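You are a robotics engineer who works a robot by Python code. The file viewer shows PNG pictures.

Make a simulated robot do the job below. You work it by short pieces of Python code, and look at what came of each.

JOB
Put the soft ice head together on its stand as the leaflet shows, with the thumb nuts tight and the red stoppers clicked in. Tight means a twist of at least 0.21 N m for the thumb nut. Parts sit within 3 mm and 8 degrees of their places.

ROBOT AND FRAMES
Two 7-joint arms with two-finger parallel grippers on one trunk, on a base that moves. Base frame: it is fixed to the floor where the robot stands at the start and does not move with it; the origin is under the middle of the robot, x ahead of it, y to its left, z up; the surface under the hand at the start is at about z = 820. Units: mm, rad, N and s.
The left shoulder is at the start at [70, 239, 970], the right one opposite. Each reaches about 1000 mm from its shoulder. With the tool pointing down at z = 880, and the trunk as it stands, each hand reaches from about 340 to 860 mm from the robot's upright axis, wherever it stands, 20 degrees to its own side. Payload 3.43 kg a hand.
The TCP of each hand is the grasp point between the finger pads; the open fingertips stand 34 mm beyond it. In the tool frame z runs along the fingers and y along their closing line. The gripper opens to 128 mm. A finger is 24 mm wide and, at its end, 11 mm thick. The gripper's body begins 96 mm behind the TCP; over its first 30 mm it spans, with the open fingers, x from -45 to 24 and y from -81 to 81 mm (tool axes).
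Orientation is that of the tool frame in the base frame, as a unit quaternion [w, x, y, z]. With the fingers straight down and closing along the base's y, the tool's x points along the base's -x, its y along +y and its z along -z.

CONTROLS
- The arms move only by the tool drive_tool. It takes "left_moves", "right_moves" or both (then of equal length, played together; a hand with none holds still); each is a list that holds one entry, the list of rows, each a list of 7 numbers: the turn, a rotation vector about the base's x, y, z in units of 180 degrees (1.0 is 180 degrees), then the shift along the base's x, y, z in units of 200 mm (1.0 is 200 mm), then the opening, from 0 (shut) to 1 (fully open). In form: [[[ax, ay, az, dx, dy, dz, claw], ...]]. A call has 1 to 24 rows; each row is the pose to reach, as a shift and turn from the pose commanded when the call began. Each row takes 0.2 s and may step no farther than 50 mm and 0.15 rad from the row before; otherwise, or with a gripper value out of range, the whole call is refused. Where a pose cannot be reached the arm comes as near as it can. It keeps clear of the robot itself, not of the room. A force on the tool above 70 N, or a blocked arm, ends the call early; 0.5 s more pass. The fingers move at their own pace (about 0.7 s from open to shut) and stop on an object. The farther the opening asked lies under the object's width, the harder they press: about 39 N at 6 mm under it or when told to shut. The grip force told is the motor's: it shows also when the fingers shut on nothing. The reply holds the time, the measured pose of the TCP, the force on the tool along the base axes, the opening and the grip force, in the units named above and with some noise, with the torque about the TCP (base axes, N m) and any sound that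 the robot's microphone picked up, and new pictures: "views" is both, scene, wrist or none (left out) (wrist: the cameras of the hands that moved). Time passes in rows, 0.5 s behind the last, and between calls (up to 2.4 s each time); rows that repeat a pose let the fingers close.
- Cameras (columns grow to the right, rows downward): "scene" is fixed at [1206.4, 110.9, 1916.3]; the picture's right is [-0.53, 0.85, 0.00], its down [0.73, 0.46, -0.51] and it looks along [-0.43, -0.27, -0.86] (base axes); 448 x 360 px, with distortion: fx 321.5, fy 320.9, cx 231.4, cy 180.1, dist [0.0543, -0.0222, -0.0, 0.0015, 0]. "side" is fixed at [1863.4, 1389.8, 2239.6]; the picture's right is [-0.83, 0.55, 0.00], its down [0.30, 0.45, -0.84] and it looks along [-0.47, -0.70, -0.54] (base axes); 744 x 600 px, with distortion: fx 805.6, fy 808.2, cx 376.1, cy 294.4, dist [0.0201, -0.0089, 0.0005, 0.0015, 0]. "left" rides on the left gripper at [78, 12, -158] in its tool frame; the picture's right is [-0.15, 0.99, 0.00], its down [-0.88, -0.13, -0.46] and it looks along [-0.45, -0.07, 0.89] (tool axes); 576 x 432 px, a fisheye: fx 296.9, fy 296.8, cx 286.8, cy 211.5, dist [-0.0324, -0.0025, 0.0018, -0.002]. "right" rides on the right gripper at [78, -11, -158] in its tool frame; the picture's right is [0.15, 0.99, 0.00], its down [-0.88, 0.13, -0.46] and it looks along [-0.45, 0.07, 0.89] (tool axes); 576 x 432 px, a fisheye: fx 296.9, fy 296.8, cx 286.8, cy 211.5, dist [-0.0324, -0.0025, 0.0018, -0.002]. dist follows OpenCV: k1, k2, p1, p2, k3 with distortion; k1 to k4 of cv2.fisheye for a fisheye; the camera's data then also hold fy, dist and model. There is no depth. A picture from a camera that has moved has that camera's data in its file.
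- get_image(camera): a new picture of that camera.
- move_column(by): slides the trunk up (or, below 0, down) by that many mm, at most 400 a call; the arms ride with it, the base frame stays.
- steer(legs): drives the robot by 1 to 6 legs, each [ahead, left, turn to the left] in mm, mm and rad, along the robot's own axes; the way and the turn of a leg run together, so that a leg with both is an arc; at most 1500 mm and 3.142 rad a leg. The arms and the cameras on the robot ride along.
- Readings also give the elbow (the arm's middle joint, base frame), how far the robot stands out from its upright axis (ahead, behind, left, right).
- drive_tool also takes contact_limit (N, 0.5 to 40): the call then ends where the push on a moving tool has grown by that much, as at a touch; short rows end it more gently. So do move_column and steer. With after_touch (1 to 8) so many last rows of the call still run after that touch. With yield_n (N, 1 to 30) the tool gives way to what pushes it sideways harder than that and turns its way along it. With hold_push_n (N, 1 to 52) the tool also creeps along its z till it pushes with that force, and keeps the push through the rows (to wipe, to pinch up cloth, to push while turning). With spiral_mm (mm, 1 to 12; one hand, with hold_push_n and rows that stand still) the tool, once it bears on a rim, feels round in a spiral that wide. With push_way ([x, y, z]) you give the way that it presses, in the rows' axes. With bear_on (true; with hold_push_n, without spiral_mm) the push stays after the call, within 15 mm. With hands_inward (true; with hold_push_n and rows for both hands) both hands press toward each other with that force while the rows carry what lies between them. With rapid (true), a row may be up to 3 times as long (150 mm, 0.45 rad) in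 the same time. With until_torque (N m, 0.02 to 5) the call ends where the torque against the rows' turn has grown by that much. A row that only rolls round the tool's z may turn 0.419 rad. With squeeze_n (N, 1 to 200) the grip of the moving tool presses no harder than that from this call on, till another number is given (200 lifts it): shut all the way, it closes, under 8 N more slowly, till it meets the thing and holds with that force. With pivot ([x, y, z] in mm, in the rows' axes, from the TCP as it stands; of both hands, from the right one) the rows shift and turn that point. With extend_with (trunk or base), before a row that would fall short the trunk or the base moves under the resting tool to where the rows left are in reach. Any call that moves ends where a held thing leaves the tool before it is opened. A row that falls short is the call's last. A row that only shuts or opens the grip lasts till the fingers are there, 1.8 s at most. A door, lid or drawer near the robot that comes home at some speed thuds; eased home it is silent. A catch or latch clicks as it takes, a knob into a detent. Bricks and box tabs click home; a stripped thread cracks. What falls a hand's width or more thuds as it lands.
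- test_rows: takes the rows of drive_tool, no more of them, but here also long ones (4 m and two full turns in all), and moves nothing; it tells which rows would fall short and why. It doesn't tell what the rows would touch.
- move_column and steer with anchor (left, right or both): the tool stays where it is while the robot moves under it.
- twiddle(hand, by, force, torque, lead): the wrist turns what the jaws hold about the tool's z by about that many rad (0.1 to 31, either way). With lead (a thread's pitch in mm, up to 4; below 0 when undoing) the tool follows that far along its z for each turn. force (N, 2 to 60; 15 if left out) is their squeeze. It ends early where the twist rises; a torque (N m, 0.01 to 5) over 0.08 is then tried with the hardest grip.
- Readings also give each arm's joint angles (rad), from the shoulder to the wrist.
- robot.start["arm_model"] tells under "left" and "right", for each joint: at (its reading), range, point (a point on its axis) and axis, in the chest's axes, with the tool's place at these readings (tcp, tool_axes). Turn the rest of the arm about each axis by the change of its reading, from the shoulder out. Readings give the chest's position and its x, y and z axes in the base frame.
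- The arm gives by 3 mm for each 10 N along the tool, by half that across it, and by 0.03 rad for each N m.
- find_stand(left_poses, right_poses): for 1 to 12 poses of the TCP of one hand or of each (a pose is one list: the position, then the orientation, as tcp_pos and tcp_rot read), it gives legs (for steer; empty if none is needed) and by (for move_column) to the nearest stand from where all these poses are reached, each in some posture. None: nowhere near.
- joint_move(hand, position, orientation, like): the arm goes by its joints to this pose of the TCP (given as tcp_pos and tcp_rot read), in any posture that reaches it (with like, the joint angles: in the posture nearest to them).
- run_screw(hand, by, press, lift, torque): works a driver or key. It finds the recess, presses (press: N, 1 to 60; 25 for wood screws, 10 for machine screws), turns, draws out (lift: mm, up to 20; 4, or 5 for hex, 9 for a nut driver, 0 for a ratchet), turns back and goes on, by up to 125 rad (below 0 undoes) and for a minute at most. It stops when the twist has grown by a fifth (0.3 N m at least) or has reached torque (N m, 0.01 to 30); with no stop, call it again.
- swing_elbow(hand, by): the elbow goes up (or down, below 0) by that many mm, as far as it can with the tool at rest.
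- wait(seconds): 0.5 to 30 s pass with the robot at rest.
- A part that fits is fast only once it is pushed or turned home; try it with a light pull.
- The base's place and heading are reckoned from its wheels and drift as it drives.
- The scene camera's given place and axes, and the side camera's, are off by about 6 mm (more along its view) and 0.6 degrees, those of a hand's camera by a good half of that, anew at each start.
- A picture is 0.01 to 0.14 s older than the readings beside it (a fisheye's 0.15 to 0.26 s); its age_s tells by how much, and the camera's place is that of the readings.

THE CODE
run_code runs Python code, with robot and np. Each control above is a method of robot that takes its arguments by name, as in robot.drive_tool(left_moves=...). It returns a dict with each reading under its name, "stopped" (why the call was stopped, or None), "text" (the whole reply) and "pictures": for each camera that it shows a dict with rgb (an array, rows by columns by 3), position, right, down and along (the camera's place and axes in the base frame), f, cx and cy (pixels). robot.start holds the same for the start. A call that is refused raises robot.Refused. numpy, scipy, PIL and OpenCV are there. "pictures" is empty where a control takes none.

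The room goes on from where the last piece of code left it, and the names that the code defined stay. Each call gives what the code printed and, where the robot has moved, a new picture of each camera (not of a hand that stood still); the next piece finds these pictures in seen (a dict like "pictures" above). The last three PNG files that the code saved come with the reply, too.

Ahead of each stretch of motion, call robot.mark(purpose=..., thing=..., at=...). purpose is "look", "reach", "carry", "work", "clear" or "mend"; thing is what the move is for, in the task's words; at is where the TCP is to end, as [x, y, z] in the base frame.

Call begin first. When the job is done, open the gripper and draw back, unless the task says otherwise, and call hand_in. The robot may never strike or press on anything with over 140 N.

Request:
begin()

```text
The code runs in /workdir/runs/start0.
time_s: 0.0
left_tcp_pos: [590.4, 60.9, 1120.3]
left_tcp_rot: [0.0, 0.0, 1.0, 0.001]
left_ft_force: [0.1, -0.1, -0.2]
left_ft_torque: [-0.01, 0.0, 0.0]
left_gripper_width: 128.1
left_grasp_force: 0.1
left_joint angles: [2.14, 0.255, -1.422, 1.21, -1.121, 2.009, -2.042]
left_elbow: [424.9, 313.7, 1200.9]
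right_tcp_pos: [447.2, -404.1, 1169.8]
right_tcp_rot: [-0.001, 0.0, 1.0, 0.001]
right_ft_force: [-0.3, -0.1, 0.9]
right_ft_torque: [0.0, -0.01, 0.03]
right_gripper_width: 127.9
right_grasp_force: 0.0
right_joint angles: [-0.178, 2.374, 0.667, 1.543, -0.747, 1.876, -2.679]
right_elbow: [150.3, -522.7, 1280.1]
trunk travel left (down, up): [-450.0, 490.0]
robot x, y, heading: [-1.1, 0.1, -0.001]
stands out: [644.0, 299.0, 394.0, 611.0]
chest position: [3.3, -1.9, 969.0]
chest axes: [[1.0, 0.0, -0.0034], [0.0, 1.0, 0.0012], [0.0034, -0.0012, 1.0]]
at 0 s; pictures: scene, right, left, side
```

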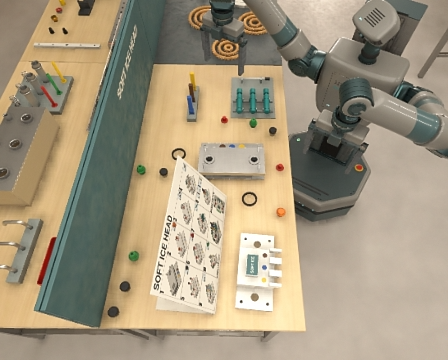

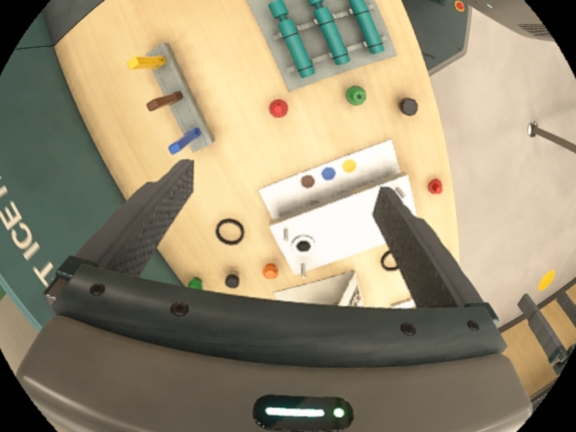

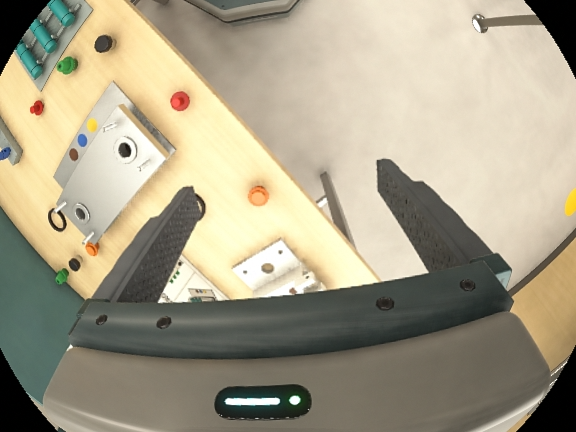

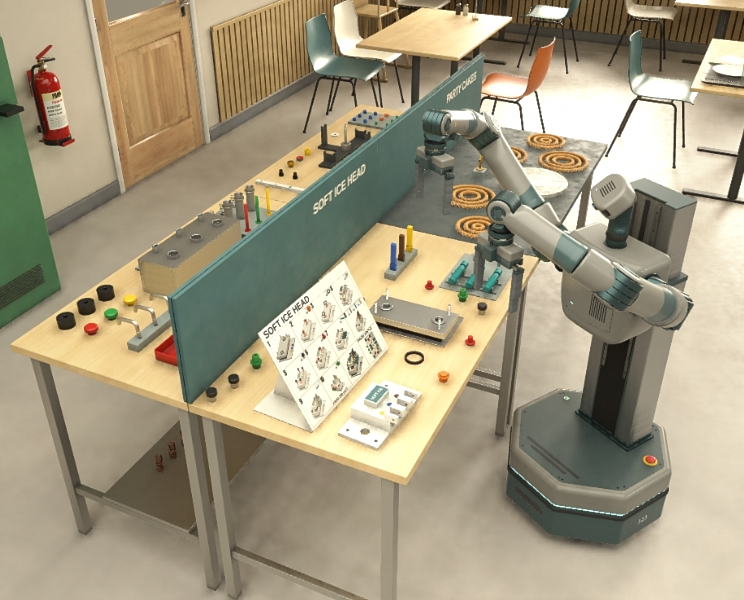

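```python
import numpy as np, cv2, os
from PIL import Image
print(os.getcwd())
print(robot.start.keys())
P=robot.start['pictures']
for k,v in P.items():
    print(k,{a:(b if a!='rgb' else b.shape) for a,b in v.items()})
def crop(img,x0,y0,x1,y1,s,name):
    im=Image.fromarray(np.asarray(img)[y0:y1,x0:x1].astype(np.uint8)).resize((int((x1-x0)*s),int((y1-y0)*s)),Image.LANCZOS); im.save(name)
crop(P['scene']['rgb'],140,150,240,320,7,'a.png')
crop(P['side']['rgb'],245,250,400,440,6,'b.png')
crop(P['scene']['rgb'],100,50,320,340,4,'c.png')
print(robot.start['arm_model'])
```

```text
/workdir/runs/start0
dict_keys(['stopped', 'text', 'time_s', 'left_tcp_pos', 'left_tcp_rot', 'left_ft_force', 'left_ft_torque', 'left_gripper_width', 'left_grasp_force', 'left_joint angles', 'left_elbow', 'right_tcp_pos', 'right_tcp_rot', 'right_ft_force', 'right_ft_torque', 'right_gripper_width', 'right_grasp_force', 'right_joint angles', 'right_elbow', 'trunk travel left (down, up)', 'robot x, y, heading', 'stands out', 'chest position', 'chest axes', 'pictures', 'arm_model'])
scene {'position': array([1206.4,  110.9, 1916.3]), 'right': array([-0.53 ,  0.848,  0.   ]), 'down': array([ 0.7319,  0.4575, -0.505 ]), 'along': array([-0.4283, -0.2677, -0.8631]), 'f': 321.5, 'cx': 231.4, 'cy': 180.1, 'fy': 320.9, 'dist': array([ 0.0543, -0.0222, -0.    ,  0.0015,  0.    ]), 'model': 'radial', 'age_s': 0.102, 'rgb': (360, 448, 3)}
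right {'position': array([ 369.5, -416.8, 1327.6]), 'right': array([-1.460e-01,  9.893e-01,  5.000e-04]), 'down': array([0.8809, 0.1298, 0.4552]), 'along': array([ 0.4502,  0.0669, -0.8904]), 'f': 296.9, 'cx': 286.8, 'cy': 211.5, 'fy': 296.8, 'dist': array([-0.0324, -0.0025,  0.0018, -0.002 ]), 'model': 'fisheye', 'age_s': 0.216, 'rgb': (432, 576, 3)}
left {'position': array([ 511.9,   73.1, 1278. ]), 'right': array([0.1459, 0.9893, 0.0014]), 'down': array([ 0.8811, -0.1306,  0.4545]), 'along': array([ 0.4497, -0.065 , -0.8908]), 'f': 296.9, 'cx': 286.8, 'cy': 211.5, 'fy': 296.8, 'dist': array([-0.0324, -0.0025,  0.0018, -0.002 ]), 'model': 'fisheye', 'age_s': 0.209, 'rgb': (432, 576, 3)}
side {'position': array([1863.4, 1389.8, 2239.6]), 'right': array([-0.8322,  0.5545,  0.    ]), 'down': array([ 0.3008,  0.4514, -0.8401]), 'along': array([-0.4658, -0.6991, -0.5425]), 'f': 805.6, 'cx': 376.1, 'cy': 294.4, 'fy': 808.2, 'dist': array([ 0.0201, -0.0089,  0.0005,  0.0015,  0.    ]), 'model': 'radial', 'age_s': 0.118, 'rgb': (600, 744, 3)}
{'left': {'at': [2.13977, 0.25447, -1.42279, 1.20899, -1.11998, 2.00957, -2.04221], 'range': [[-1.15192, 2.96706], [-0.40143, 2.56563], [-2.56563, 2.56563], [0.03491, 2.51327], [-2.86234, 2.86234], [-2.00713, 2.00713], [-3.00197, 3.00197]], 'point': [[66.7, 164.5, 0.4], [66.7, 240.6, 0.3], [171.2, 273.0, 67.6], [419.4, 317.5, 233.3], [486.8, 249.5, 292.4], [580.4, 65.1, 390.5], [580.7, 65.0, 335.5]], 'axis': [[0.0, -1.0, 0.0012], [-0.5417, 0.001, 0.8406], [-0.8135, -0.2524, -0.524], [0.567, -0.1437, -0.8111], [-0.4089, 0.8056, -0.4287], [0.8906, 0.4547, 0.0048], [-0.0062, 0.0015, 1.0]], 'slides': [False, False, False, False, False, False, False], 'tcp': [581.8, 64.7, 154.5], 'tool_axes': [[-1.0, -0.0006, -0.0062], [-0.0006, 1.0, -0.0015],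 [0.0062, -0.0015, -1.0]]}, 'right': {'at': [-0.17855, 2.37347, 0.66706, 1.5427, -0.74752, 1.87675, -2.6796], 'range': [[-1.15192, 2.96706], [-0.40143, 2.56563], [-2.56563, 2.56563], [0.03491, 2.51327], [-2.86234, 2.86234], [-2.00713, 2.00713], [-3.00197, 3.00197]], 'point': [[66.7, -162.1, 0.8], [66.7, -238.3, 0.9], [82.8, -327.5, 92.0], [148.0, -521.0, 314.0], [243.1, -498.2, 369.8], [438.0, -400.8, 439.7], [438.3, -400.9, 384.7]], 'axis': [[0.0, -1.0, 0.0012], [-0.9847, 0.0002, 0.1742], [0.1253, -0.694, 0.709], [-0.5142, 0.5658, 0.6446], [0.8517, 0.4256, 0.3058], [-0.446, 0.895, -0.0035], [0.0059, -0.001, -1.0]], 'slides': [False, False, False, False, False, False, False], 'tcp': [439.4, -401.1, 203.7], 'tool_axes': [[-1.0, -0.0003, -0.0059], [-0.0003, 1.0, -0.001], [0.0059, -0.001, -1.0]]}}
at 0 s; pictures: a.png, b.png, c.png
```

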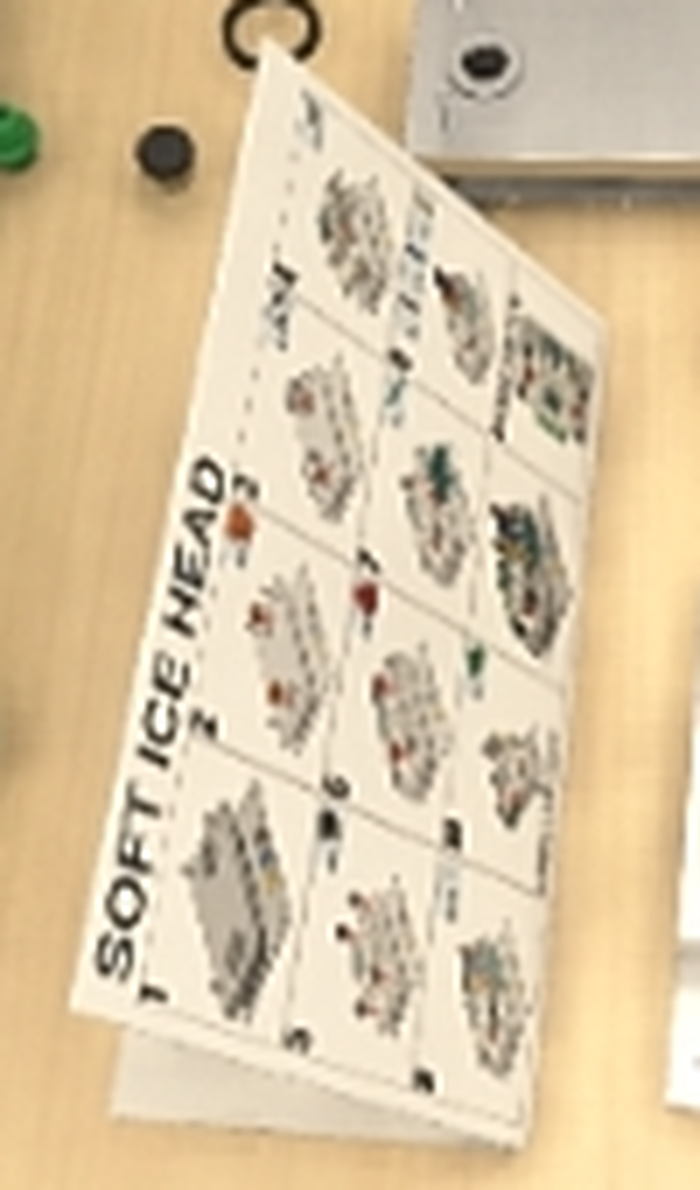

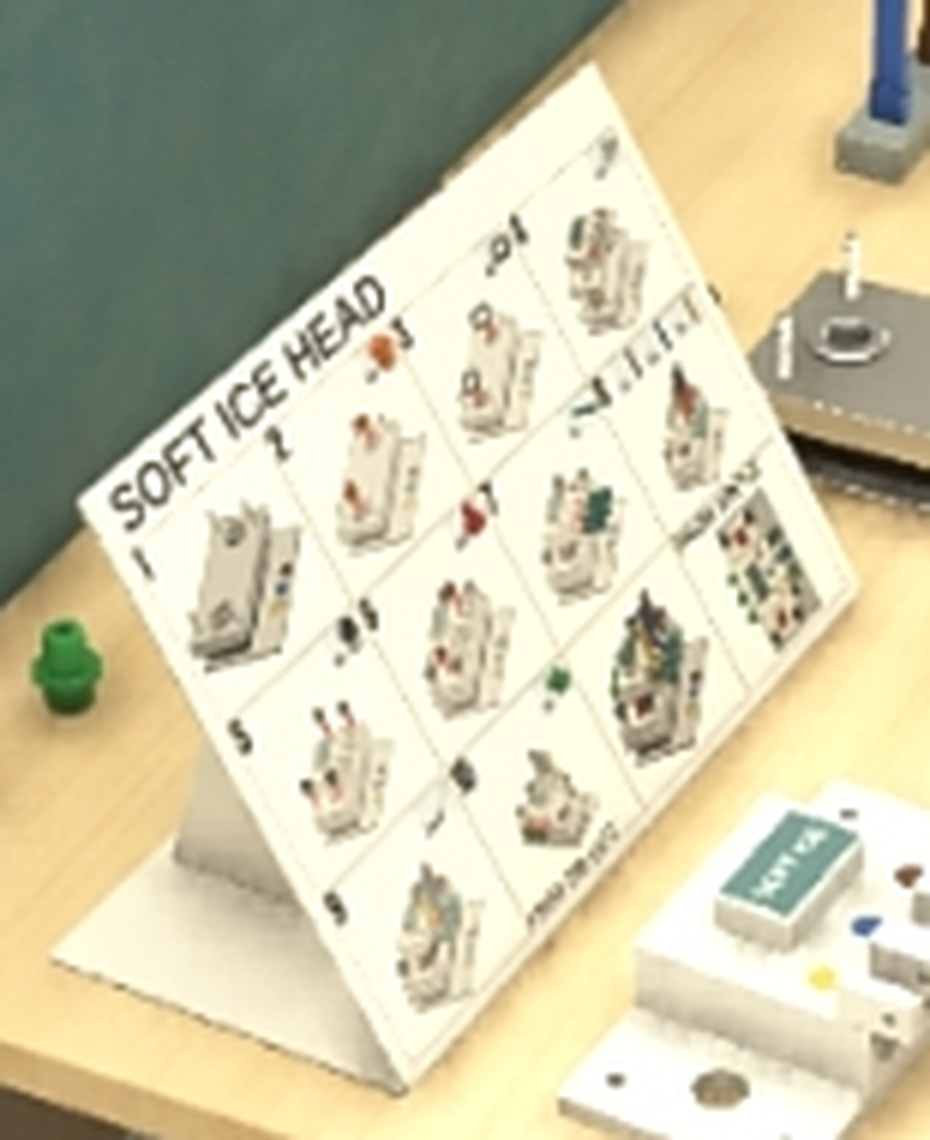

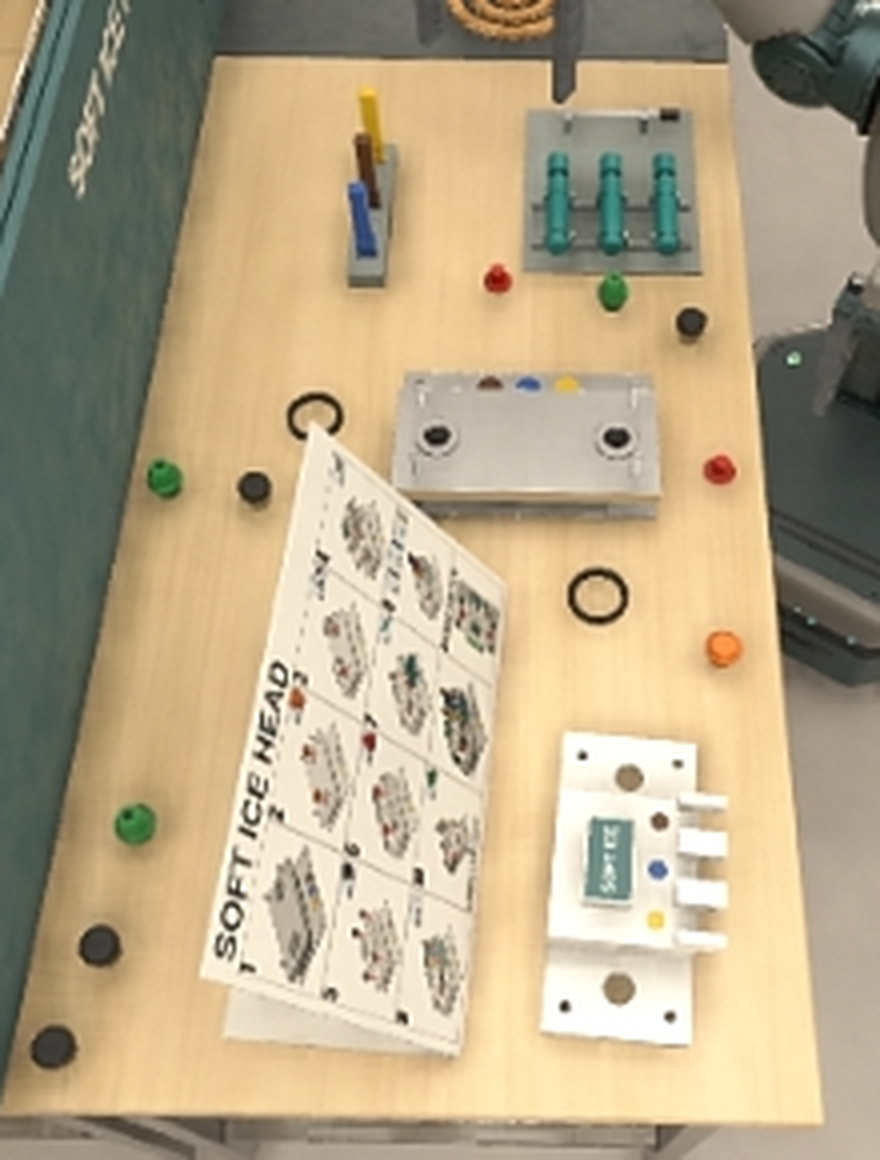

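```python
from scipy.spatial.transform import Rotation as Rot
def camR(c): return np.array([c['right'],c['down'],c['along']],float)
def proj(c,pts):
    pts=np.asarray(pts,float); sh=pts.shape[:-1]
    q=(pts.reshape(-1,3)-np.array(c['position']))@camR(c).T
    d=c['dist']
    if c['model']=='fisheye':
        r=np.hypot(q[:,0],q[:,1])+1e-12; th=np.arctan2(r,q[:,2])
        td=th*(1+d[0]*th**2+d[1]*th**4+d[2]*th**6+d[3]*th**8)
        x=q[:,0]/r*td; y=q[:,1]/r*td
    else:
        a=q[:,0]/q[:,2]; b=q[:,1]/q[:,2]; r2=a*a+b*b
        k=1+d[0]*r2+d[1]*r2**2+d[4]*r2**3
        x=a*k+2*d[2]*a*b+d[3]*(r2+2*a*a); y=b*k+d[2]*(r2+2*b*b)+2*d[3]*a*b
    return np.stack([c['f']*x+c['cx'],c['fy']*y+c['cy']],-1).reshape(*sh,2)
def ray(c,uv):
    K=np.array([[c['f'],0,c['cx']],[0,c['fy'],c['cy']],[0,0,1]])
    if c['model']=='fisheye':
        x=(uv[0]-c['cx'])/c['f']; y=(uv[1]-c['cy'])/c['fy']; td=np.hypot(x,y)+1e-12; th=td; d=c['dist']
        for i in range(20): th=td/(1+d[0]*th**2+d[1]*th**4+d[2]*th**6+d[3]*th**8)
        v=np.array([x/td*np.sin(th),y/td*np.sin(th),np.cos(th)])
    else:
        p=cv2.undistortPoints(np.array([[uv]],float),K,np.array(c['dist']))[0,0]; v=np.array([p[0],p[1],1.])
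    v=camR(c).T@v; return v/np.linalg.norm(v)
def onz(c,uv,z):
    v=ray(c,uv); p=np.array(c['position']); return p+v*(z-p[2])/v[2]
def tri(obs):
    A=np.zeros((3,3)); b=np.zeros(3)
    for c,uv in obs:
        v=ray(c,uv); M=np.eye(3)-np.outer(v,v); A+=M; b+=M@np.array(c['position'])
    p=np.linalg.solve(A,b)
    return p,[np.round(proj(c,p)-np.array(uv),1).tolist() for c,uv in obs]
def warp(c,O,ex,ey,w,h,s,interp=cv2.INTER_CUBIC):
    # picture with pixel (i,j)-> O+ex*i/s+ey*j/s
    I,J=np.meshgrid(np.arange(int(w*s))/s,np.arange(int(h*s))/s)
    pts=np.array(O)+I[...,None]*np.array(ex)+J[...,None]*np.array(ey)
    uv=proj(c,pts).astype(np.float32)
    return cv2.remap(np.asarray(c['rgb']).astype(np.uint8),uv[...,0],uv[...,1],interp)
def save(im,n): Image.fromarray(im).save(n)
S=P['scene'];D=P['side']
for uv in [(305,331),(281,66),(154,64),(100,329)]:
    print(onz(S,uv,820))
print(tri([(S,(305,331)),(D,(408,478))]))
# leaflet corners
print('TL',tri([(S,(150.3,294)),(D,(257.8,333))]))
print('TR',tri([(S,(178.3,155.5)),(D,(343.5,260.5))]))
print('BL',tri([(S,(215,313.7)),(D,(312.5,431.5))]))
print('BR',tri([(S,(226.8,195.5)),(D,(388,348.5))]))
ims=[]
for k in ['scene','side','right','left']:
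    im=warp(P[k],[1200,600,820],[0,-1,0],[-1,0,0],1300,1100,0.6)
    ims.append(im)
save(np.vstack([np.hstack(ims[:2]),np.hstack(ims[2:])]),'a.png')
```

```text
[998.37421017 246.52262309 820.        ]
[ -21.95373884 -368.41818963  820.        ]
[ 299.42129955 -909.04344124  820.        ]
[1326.19677521 -290.39654077  820.        ]
(array([998.65676787, 247.90868061, 781.07235236]), [[-2.0, 1.6], [3.2, -0.9]])
TL (array([1181.9854008 , -160.11545858, 1045.9014391 ]), [[-3.1, 1.6], [3.3, 0.2]])
TR (array([ 795.91752954, -364.16197749, 1037.59938108]), [[-3.1, 2.2], [4.0, -1.2]])
BL (array([1111.20648943,  -22.72049687,  783.28351796]), [[-2.8, 1.9], [4.1, -0.4]])
BR (array([ 726.43853523, -224.96134633,  775.61102967]), [[-3.0, 2.4], [4.8, -1.7]])
at 0 s; pictures: a.png
```

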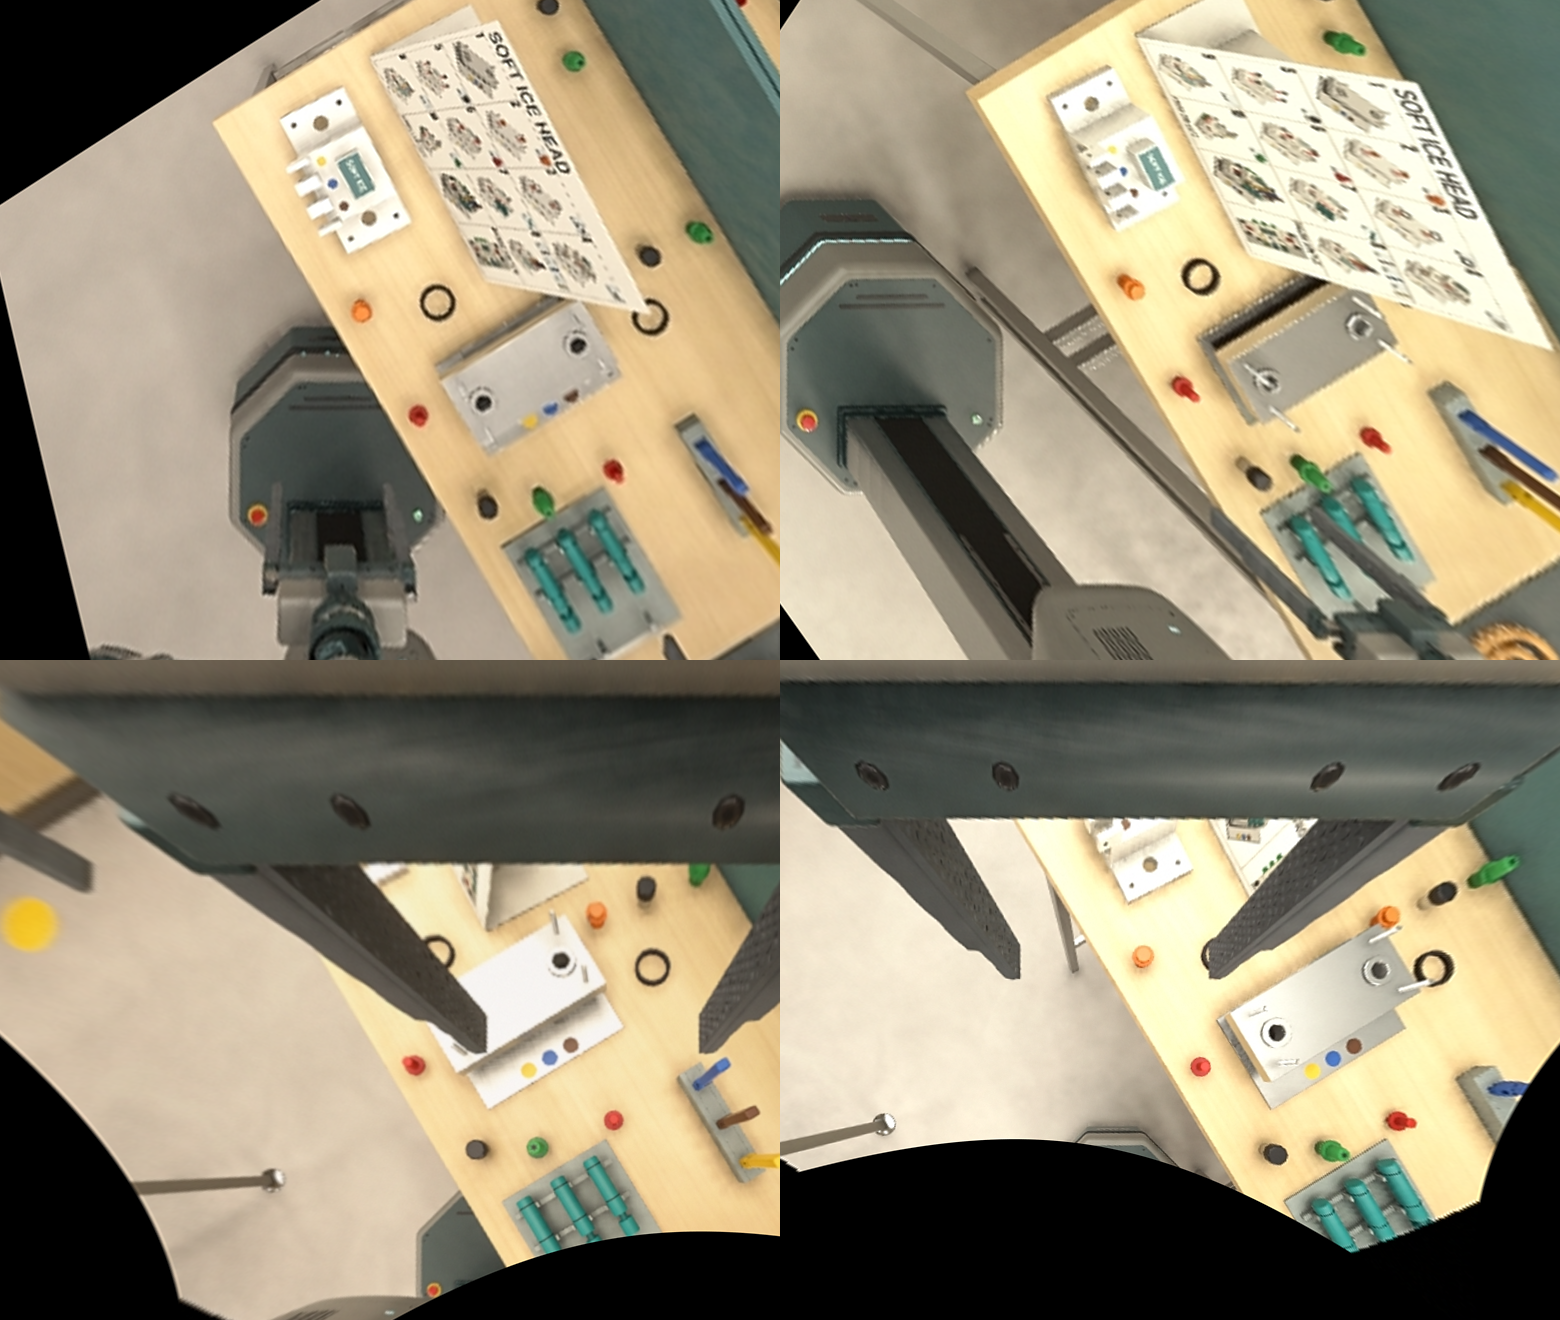

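```python
crop(P['right']['rgb'],120,0,470,310,4,'a.png')
crop(P['left']['rgb'],0,0,340,310,4,'b.png')
crop(P['side']['rgb'],330,210,540,460,6,'c.png')
```

```text
at 0 s; pictures: a.png, b.png, c.png
```

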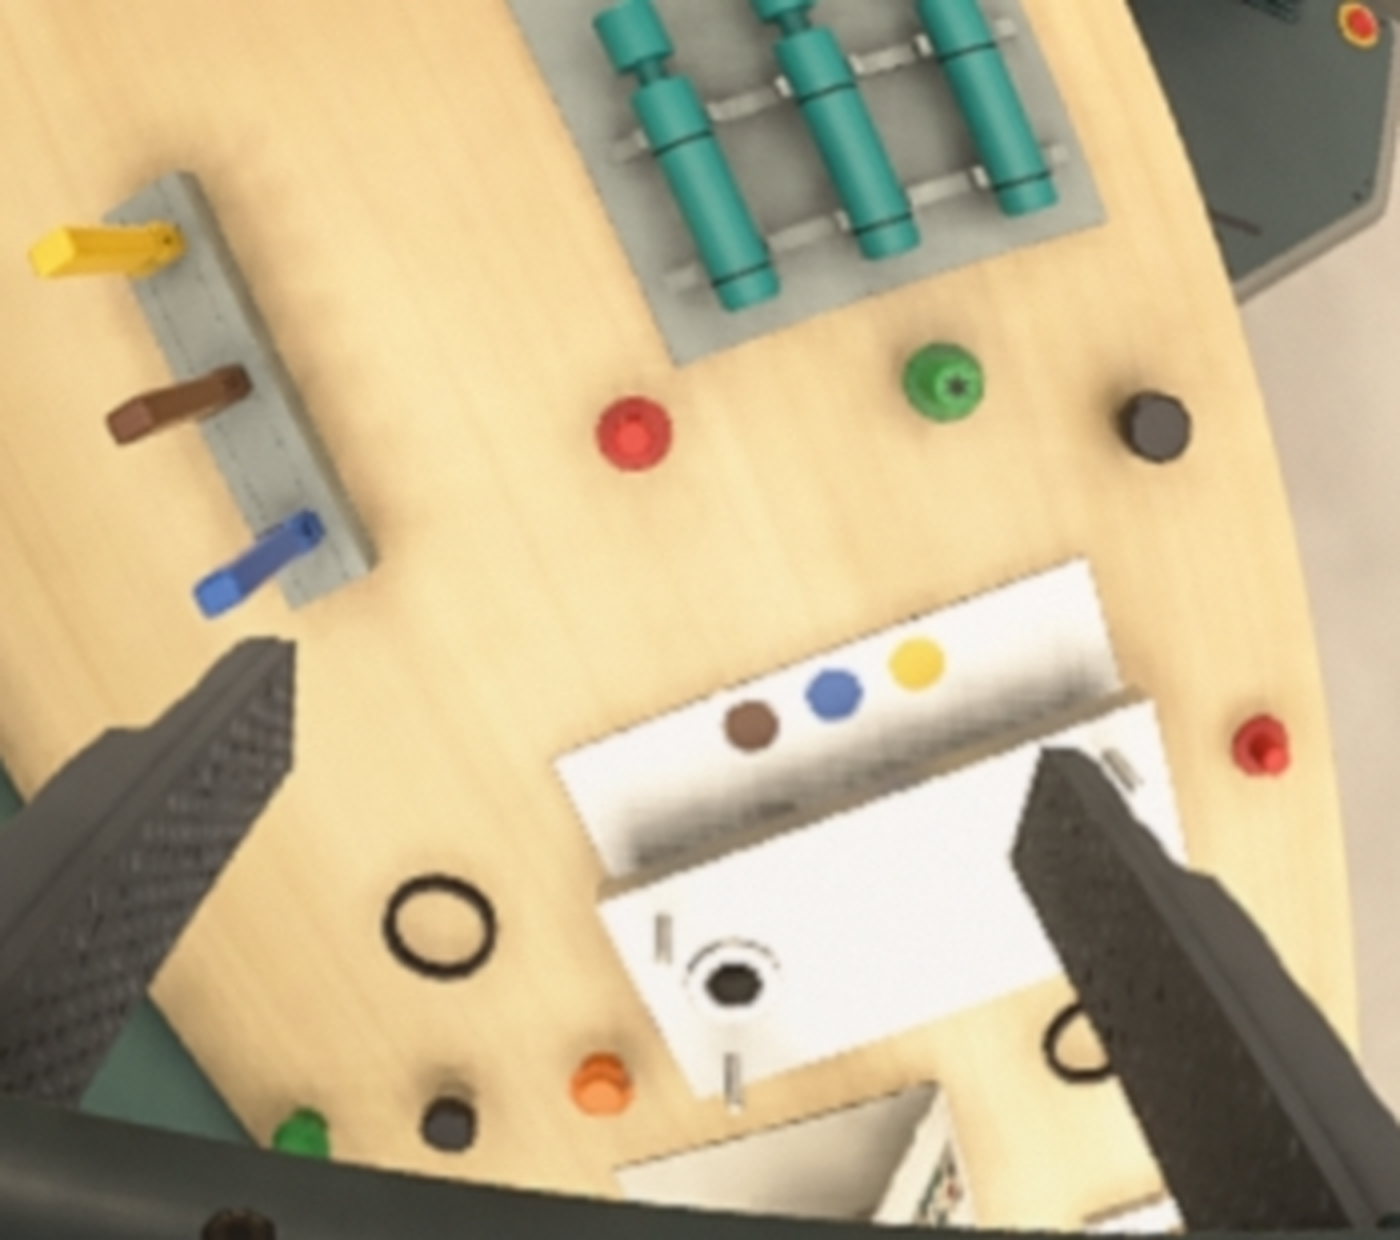

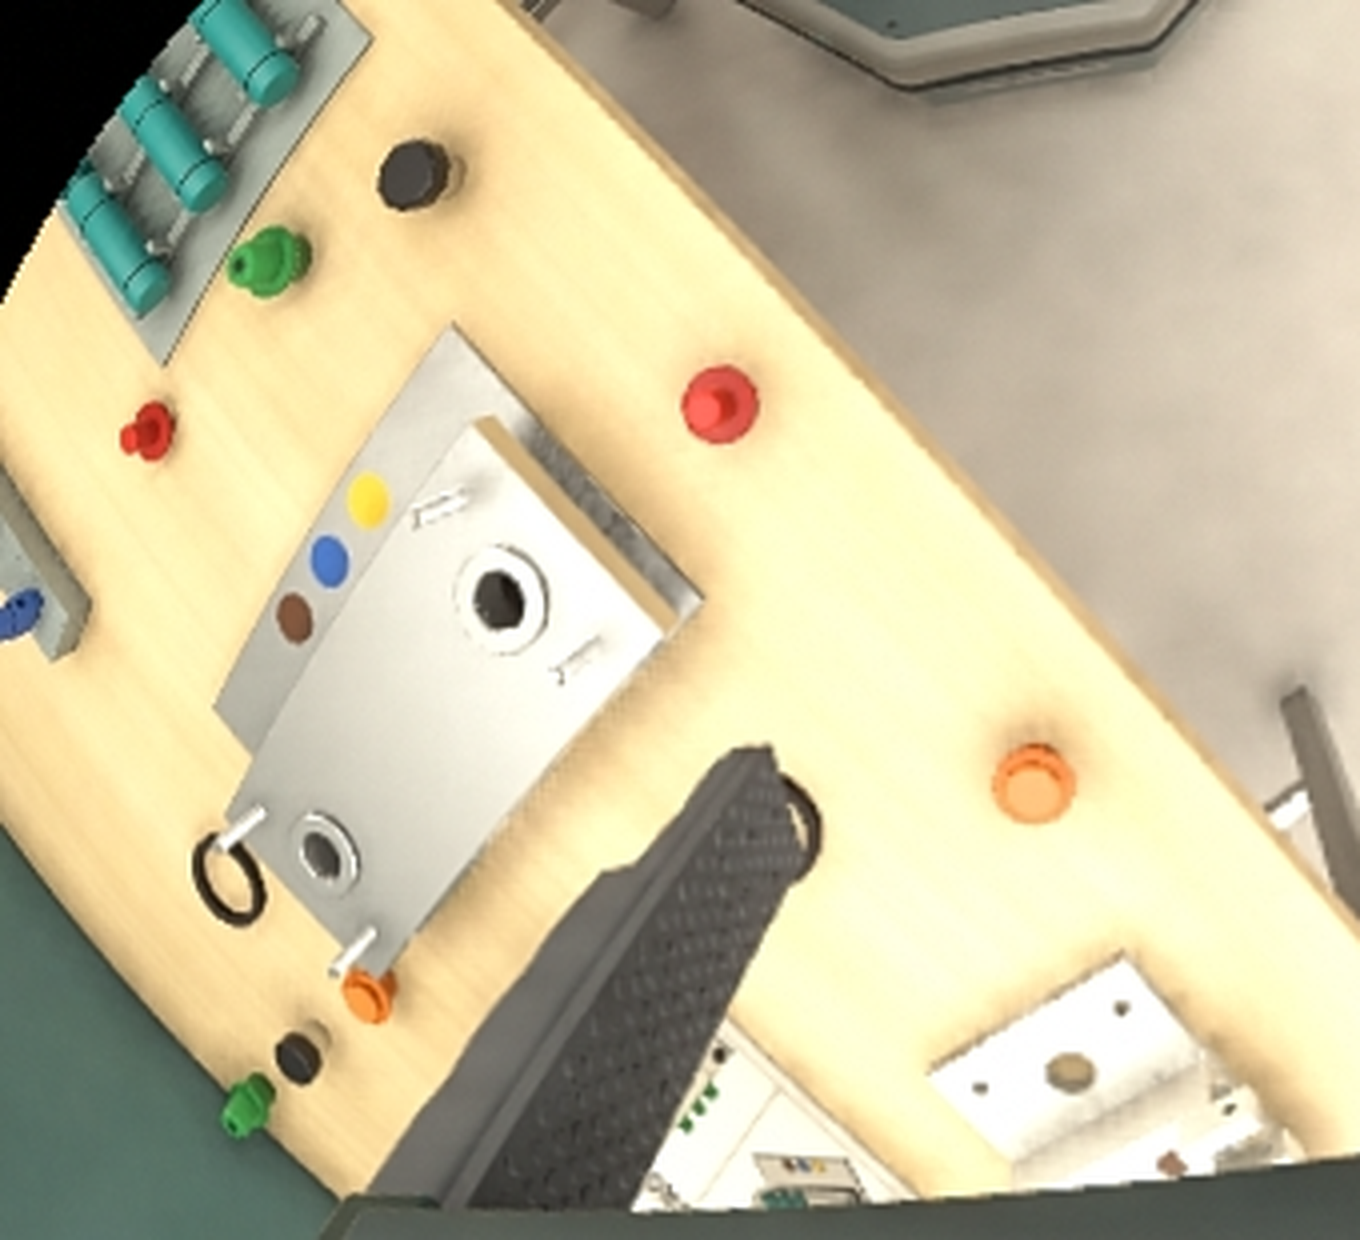

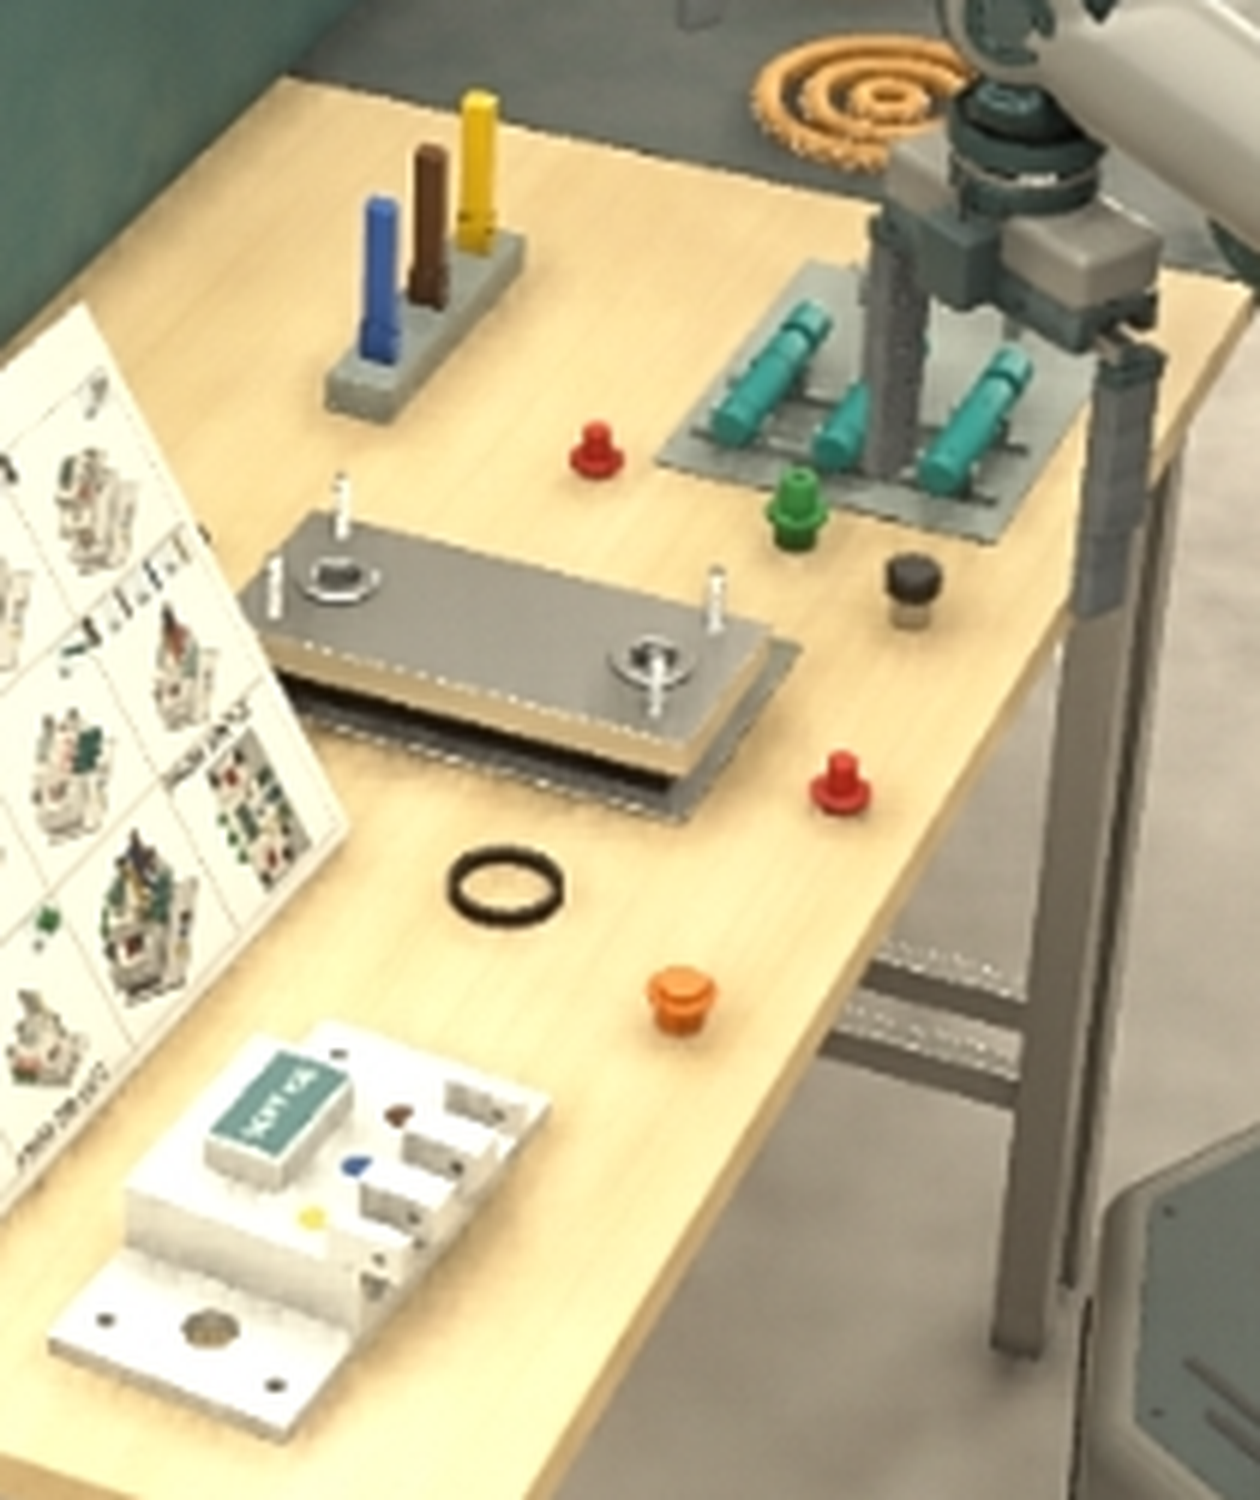

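```python
np.set_printoptions(precision=1,suppress=True,linewidth=200)
R0=P['right'];L0=P['left']
def u(x0,y0,s): return lambda X,Y:(x0+(X+.5)/s-.5,y0+(Y+.5)/s-.5)
ur=u(120,0,4); ul=u(0,0,4); ud=u(330,210,6); us=u(100,50,4)
pts={
'yellowdot':[(R0,ur(916,663)),(L0,ul(368,500))],
'bluedot':[(R0,ur(833,694)),(L0,ul(329,561))],
'browndot':[(R0,ur(751,725)),(L0,ul(294,618))],
'baseCorner':[(R0,ur(1085,557)),(L0,ul(454,323))],
'baseCorner2':[(R0,ur(555,764)),(L0,ul(214,708))],
'trayCorner':[(R0,ur(680,368)),(L0,ul(163,364))],
'trayCorner2':[(R0,ur(1106,220)),(L0,ul(373,39))],
'ring1':[(R0,ur(440,926)),(L0,ul(229,878))],
'holeFar':[(R0,ur(733,984)),(L0,ul(323,854))],
'nut1top':[(R0,ur(1159,429)),(L0,ul(409,177))],
'red1top':[(R0,ur(632,436)),(L0,ul(131,439))],
'red2top':[(R0,ur(1274,760)),(L0,ul(706,409))],
'green1top':[(R0,ur(956,386)),(L0,ul(238,266))],
'orange2top':[(R0,ur(601,1094)),(L0,ul(364,999))],
'nut2top':[(R0,ur(449,1128)),(L0,ul(295,1061))],
}
for k,o in pts.items(): print(k,*tri(o))
print(tri([(S,us(437,436)),(D,ud(338,576))]), tri([(S,us(525,271)),(D,ud(655,462))]))
print(proj(S,tri(pts['holeFar'])[0]),us(437,436),proj(D,tri(pts['holeFar'])[0]),ud(338,576))
print(proj(S,tri(pts['trayCorner'])[0]),us(525,271),proj(D,tri(pts['trayCorner'])[0]),ud(655,462))
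```

```text
yellowdot [ 515.  -282.4  825. ] [[0.0, -0.0], [0.0, -0.0]]
bluedot [ 535.9 -317.   824.7] [[0.0, -0.0], [0.0, -0.0]]
browndot [ 556.3 -351.2  825.1] [[0.0, -0.0], [0.0, -0.0]]
baseCorner [ 451.9 -214.3  822.5] [[-0.1, 0.2], [0.0, -0.3]]
baseCorner2 [ 587.9 -437.   823.9] [[0.2, -0.5], [-0.0, 0.4]]
trayCorner [ 402.  -407.   822.3] [[0.0, -0.0], [0.0, -0.0]]
trayCorner2 [ 298.8 -237.4  821.9] [[-0.3, 0.5], [0.0, -0.6]]
ring1 [ 685.8 -486.1  820.5] [[0.1, -0.4], [-0.0, 0.3]]
holeFar [ 663.8 -343.   872.8] [[0.2, -0.5], [-0.0, 0.5]]
nut1top [ 385.2 -206.1  851.7] [[-0.3, 0.5], [0.1, -0.7]]
red1top [ 432.6 -422.7  842.8] [[-0.3, 0.6], [0.0, -0.5]]
red2top [522.7 -96.4 845.7] [[0.1, -0.2], [-0.0, 0.2]]
green1top [ 387.6 -300.6  863.8] [[-0.2, 0.5], [0.0, -0.5]]
orange2top [ 762.8 -394.   841.1] [[0.2, -0.6], [-0.1, 0.6]]
nut2top [ 795.2 -472.4  848.1] [[0.1, -0.3], [-0.0, 0.3]]
(array([ 641.9, -363.2,  824.3]), [[-2.7, 2.2], [4.2, -1.6]]) (array([ 378.9, -424. ,  776.9]), [[-2.7, 3.0], [4.6, -2.9]])
[206.5 160.2] (208.875, 158.625) [388.1 296.1] (385.9166666666667, 305.5833333333333)
[228.5 118.6] (230.875, 117.375) [441.6 276.5] (438.75, 286.5833333333333)
at 0 s; pictures: none, as the robot has not moved
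```

```python
from scipy.optimize import least_squares
def adj(c,p):
    c=dict(c); Rm=Rot.from_rotvec(p[:3]).as_matrix()
    for k in ['right','down','along']: c[k]=Rm@np.array(c[k])
    c['position']=np.array(c['position'])+p[3:6]; return c
known={
 'trayCorner':(us(525,271),ud(655,462)),'trayCorner2':(us(703,274),ud(992,542)),
 'holeFar':(us(437,436),ud(338,576)),'ring1':(us(315,416),None),'nut1top':(us(691,321),ud(915,570)),
 'red1top':(us(497,270),ud(597,426)),'red2top':(us(722,461),ud(843,757)),'green1top':(us(613,279),ud(799,474)),
 'nut2top':(us(254,485),None),'baseCorner':(None,ud(802,647))}
K3={k:tri(pts[k])[0] for k in known}
free=[[(0,(305,331)),(1,(408,478))],[(0,(150.3,294)),(1,(257.8,333))],[(0,(178.3,155.5)),(1,(343.5,260.5))],
 [(0,us(598,596)),(1,ud(506,886))],[(0,us(619,988)),(1,ud(210,1329))],[(0,us(565,1006)),(1,ud(105,1320))],[(0,us(670,1017)),(1,ud(275,1385))],[(0,us(582,755)),(1,ud(339,1054))],[(0,us(215,57)),(1,ud(283,74))]]
zf={0:820,3:822,8:820}
def res(p):
    C=[adj(S,p[:6]),adj(D,p[6:12])]; r=[]
    for k,(a,b) in known.items():
        for c,uv in zip(C,(a,b)):
            if uv is not None: r+=list((proj(c,K3[k])-uv)/0.8)
    for i,f in enumerate(free):
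        X=p[12+3*i:15+3*i]
        for j,uv in f: r+=list((proj(C[j],X)-uv)/0.5)
        if i in zf: r.append((X[2]-zf[i])/1.5)
    for o in (0,6): r+=list(p[o:o+3]/0.01)+list(p[o+3:o+6]/7)
    return np.array(r)
x0=np.concatenate([np.zeros(12)]+[tri([((S,D)[j],uv) for j,uv in f])[0] for f in free])
sol=least_squares(res,x0,x_scale=np.r_[[.01]*3,[5]*3,[.01]*3,[5]*3,[5]*27])
pS,pD=sol.x[:6],sol.x[6:12]
print(np.degrees(pS[:3]),pS[3:],np.degrees(pD[:3]),pD[3:],np.std(sol.fun)); print(sol.x[12:].reshape(-1,3))
Sc=adj(S,pS);Dc=adj(D,pD)
for uv in [(305,331),(281,66),(154,64),(100,329)]: print(onz(Sc,uv,820))
LF=[tri([(Sc,a),(Dc,b)]) for a,b in [((150.3,294),(257.8,333)),((178.3,155.5),(343.5,260.5)),((215,313.7),(312.5,431.5)),((226.8,195.5),(388,348.5))]]
for l in LF: print(*l)
TL,TR,BL,BR=[l[0] for l in LF]
# average several frames from fixed cameras
def avg(cam,n=6):
    ims=[robot.get_image(camera=cam)['pictures'][cam] for i in range(n)]
    c=dict(ims[-1]); c['rgb']=np.mean([i['rgb'] for i in ims],0).round().astype(np.uint8); return c
Sc['rgb']=avg('scene')['rgb']; Dc['rgb']=avg('side')['rgb']
ex=(TR-TL+BR-BL); w=np.linalg.norm(ex)/2; ex/=2*w; ey=(BL-TL+BR-TR); h=np.linalg.norm(ey)/2; ey/=2*h
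print(w,h,ex,ey)
save(np.vstack([warp(Dc,TL,ex,ey,w,h,2.4,cv2.INTER_LANCZOS4),warp(Sc,TL,ex,ey,w,h,2.4,cv2.INTER_LANCZOS4)]),'a.png')
crop(Dc['rgb'],170,330,310,430,8,'b.png')
```

```text
[ 0.2 -0.2  0.4] [6.9 0.7 9.9] [-0.4  0.5 -0.1] [-1.3 -0.5  1.6] 0.48530573979566066
[[1004.6  251.9  819.3]
 [1187.6 -143.3 1087.3]
 [ 814.7 -339.8 1083.1]
 [ 706.6 -129.7  822.4]
 [1007.9   68.1  833.9]
 [1042.8   38.6  834.2]
 [1004.9  113.4  834.9]
 [ 855.   -58.   832.2]
 [ 313.  -916.8  819.8]]
[1006.9  250.   820. ]
[ -12.2 -374.3  820. ]
[ 314.  -914.6  820. ]
[1340.9 -289.4  820. ]
[1187.6 -143.4 1087.1] [[-0.0, -0.0], [0.0, 0.1]]
[ 814.5 -340.1 1082.8] [[0.0, -0.1], [-0.1, 0.1]]
[1117.2  -11.5  826.9] [[-0.2, 0.1], [0.3, 0.0]]
[ 742.5 -209.4  821.4] [[-0.4, 0.3], [0.6, -0.1]]
422.7847056746863 300.5281855472049 [-0.9 -0.5 -0. ] [-0.2  0.4 -0.9]
at 0 s; pictures: a.png, b.png
```

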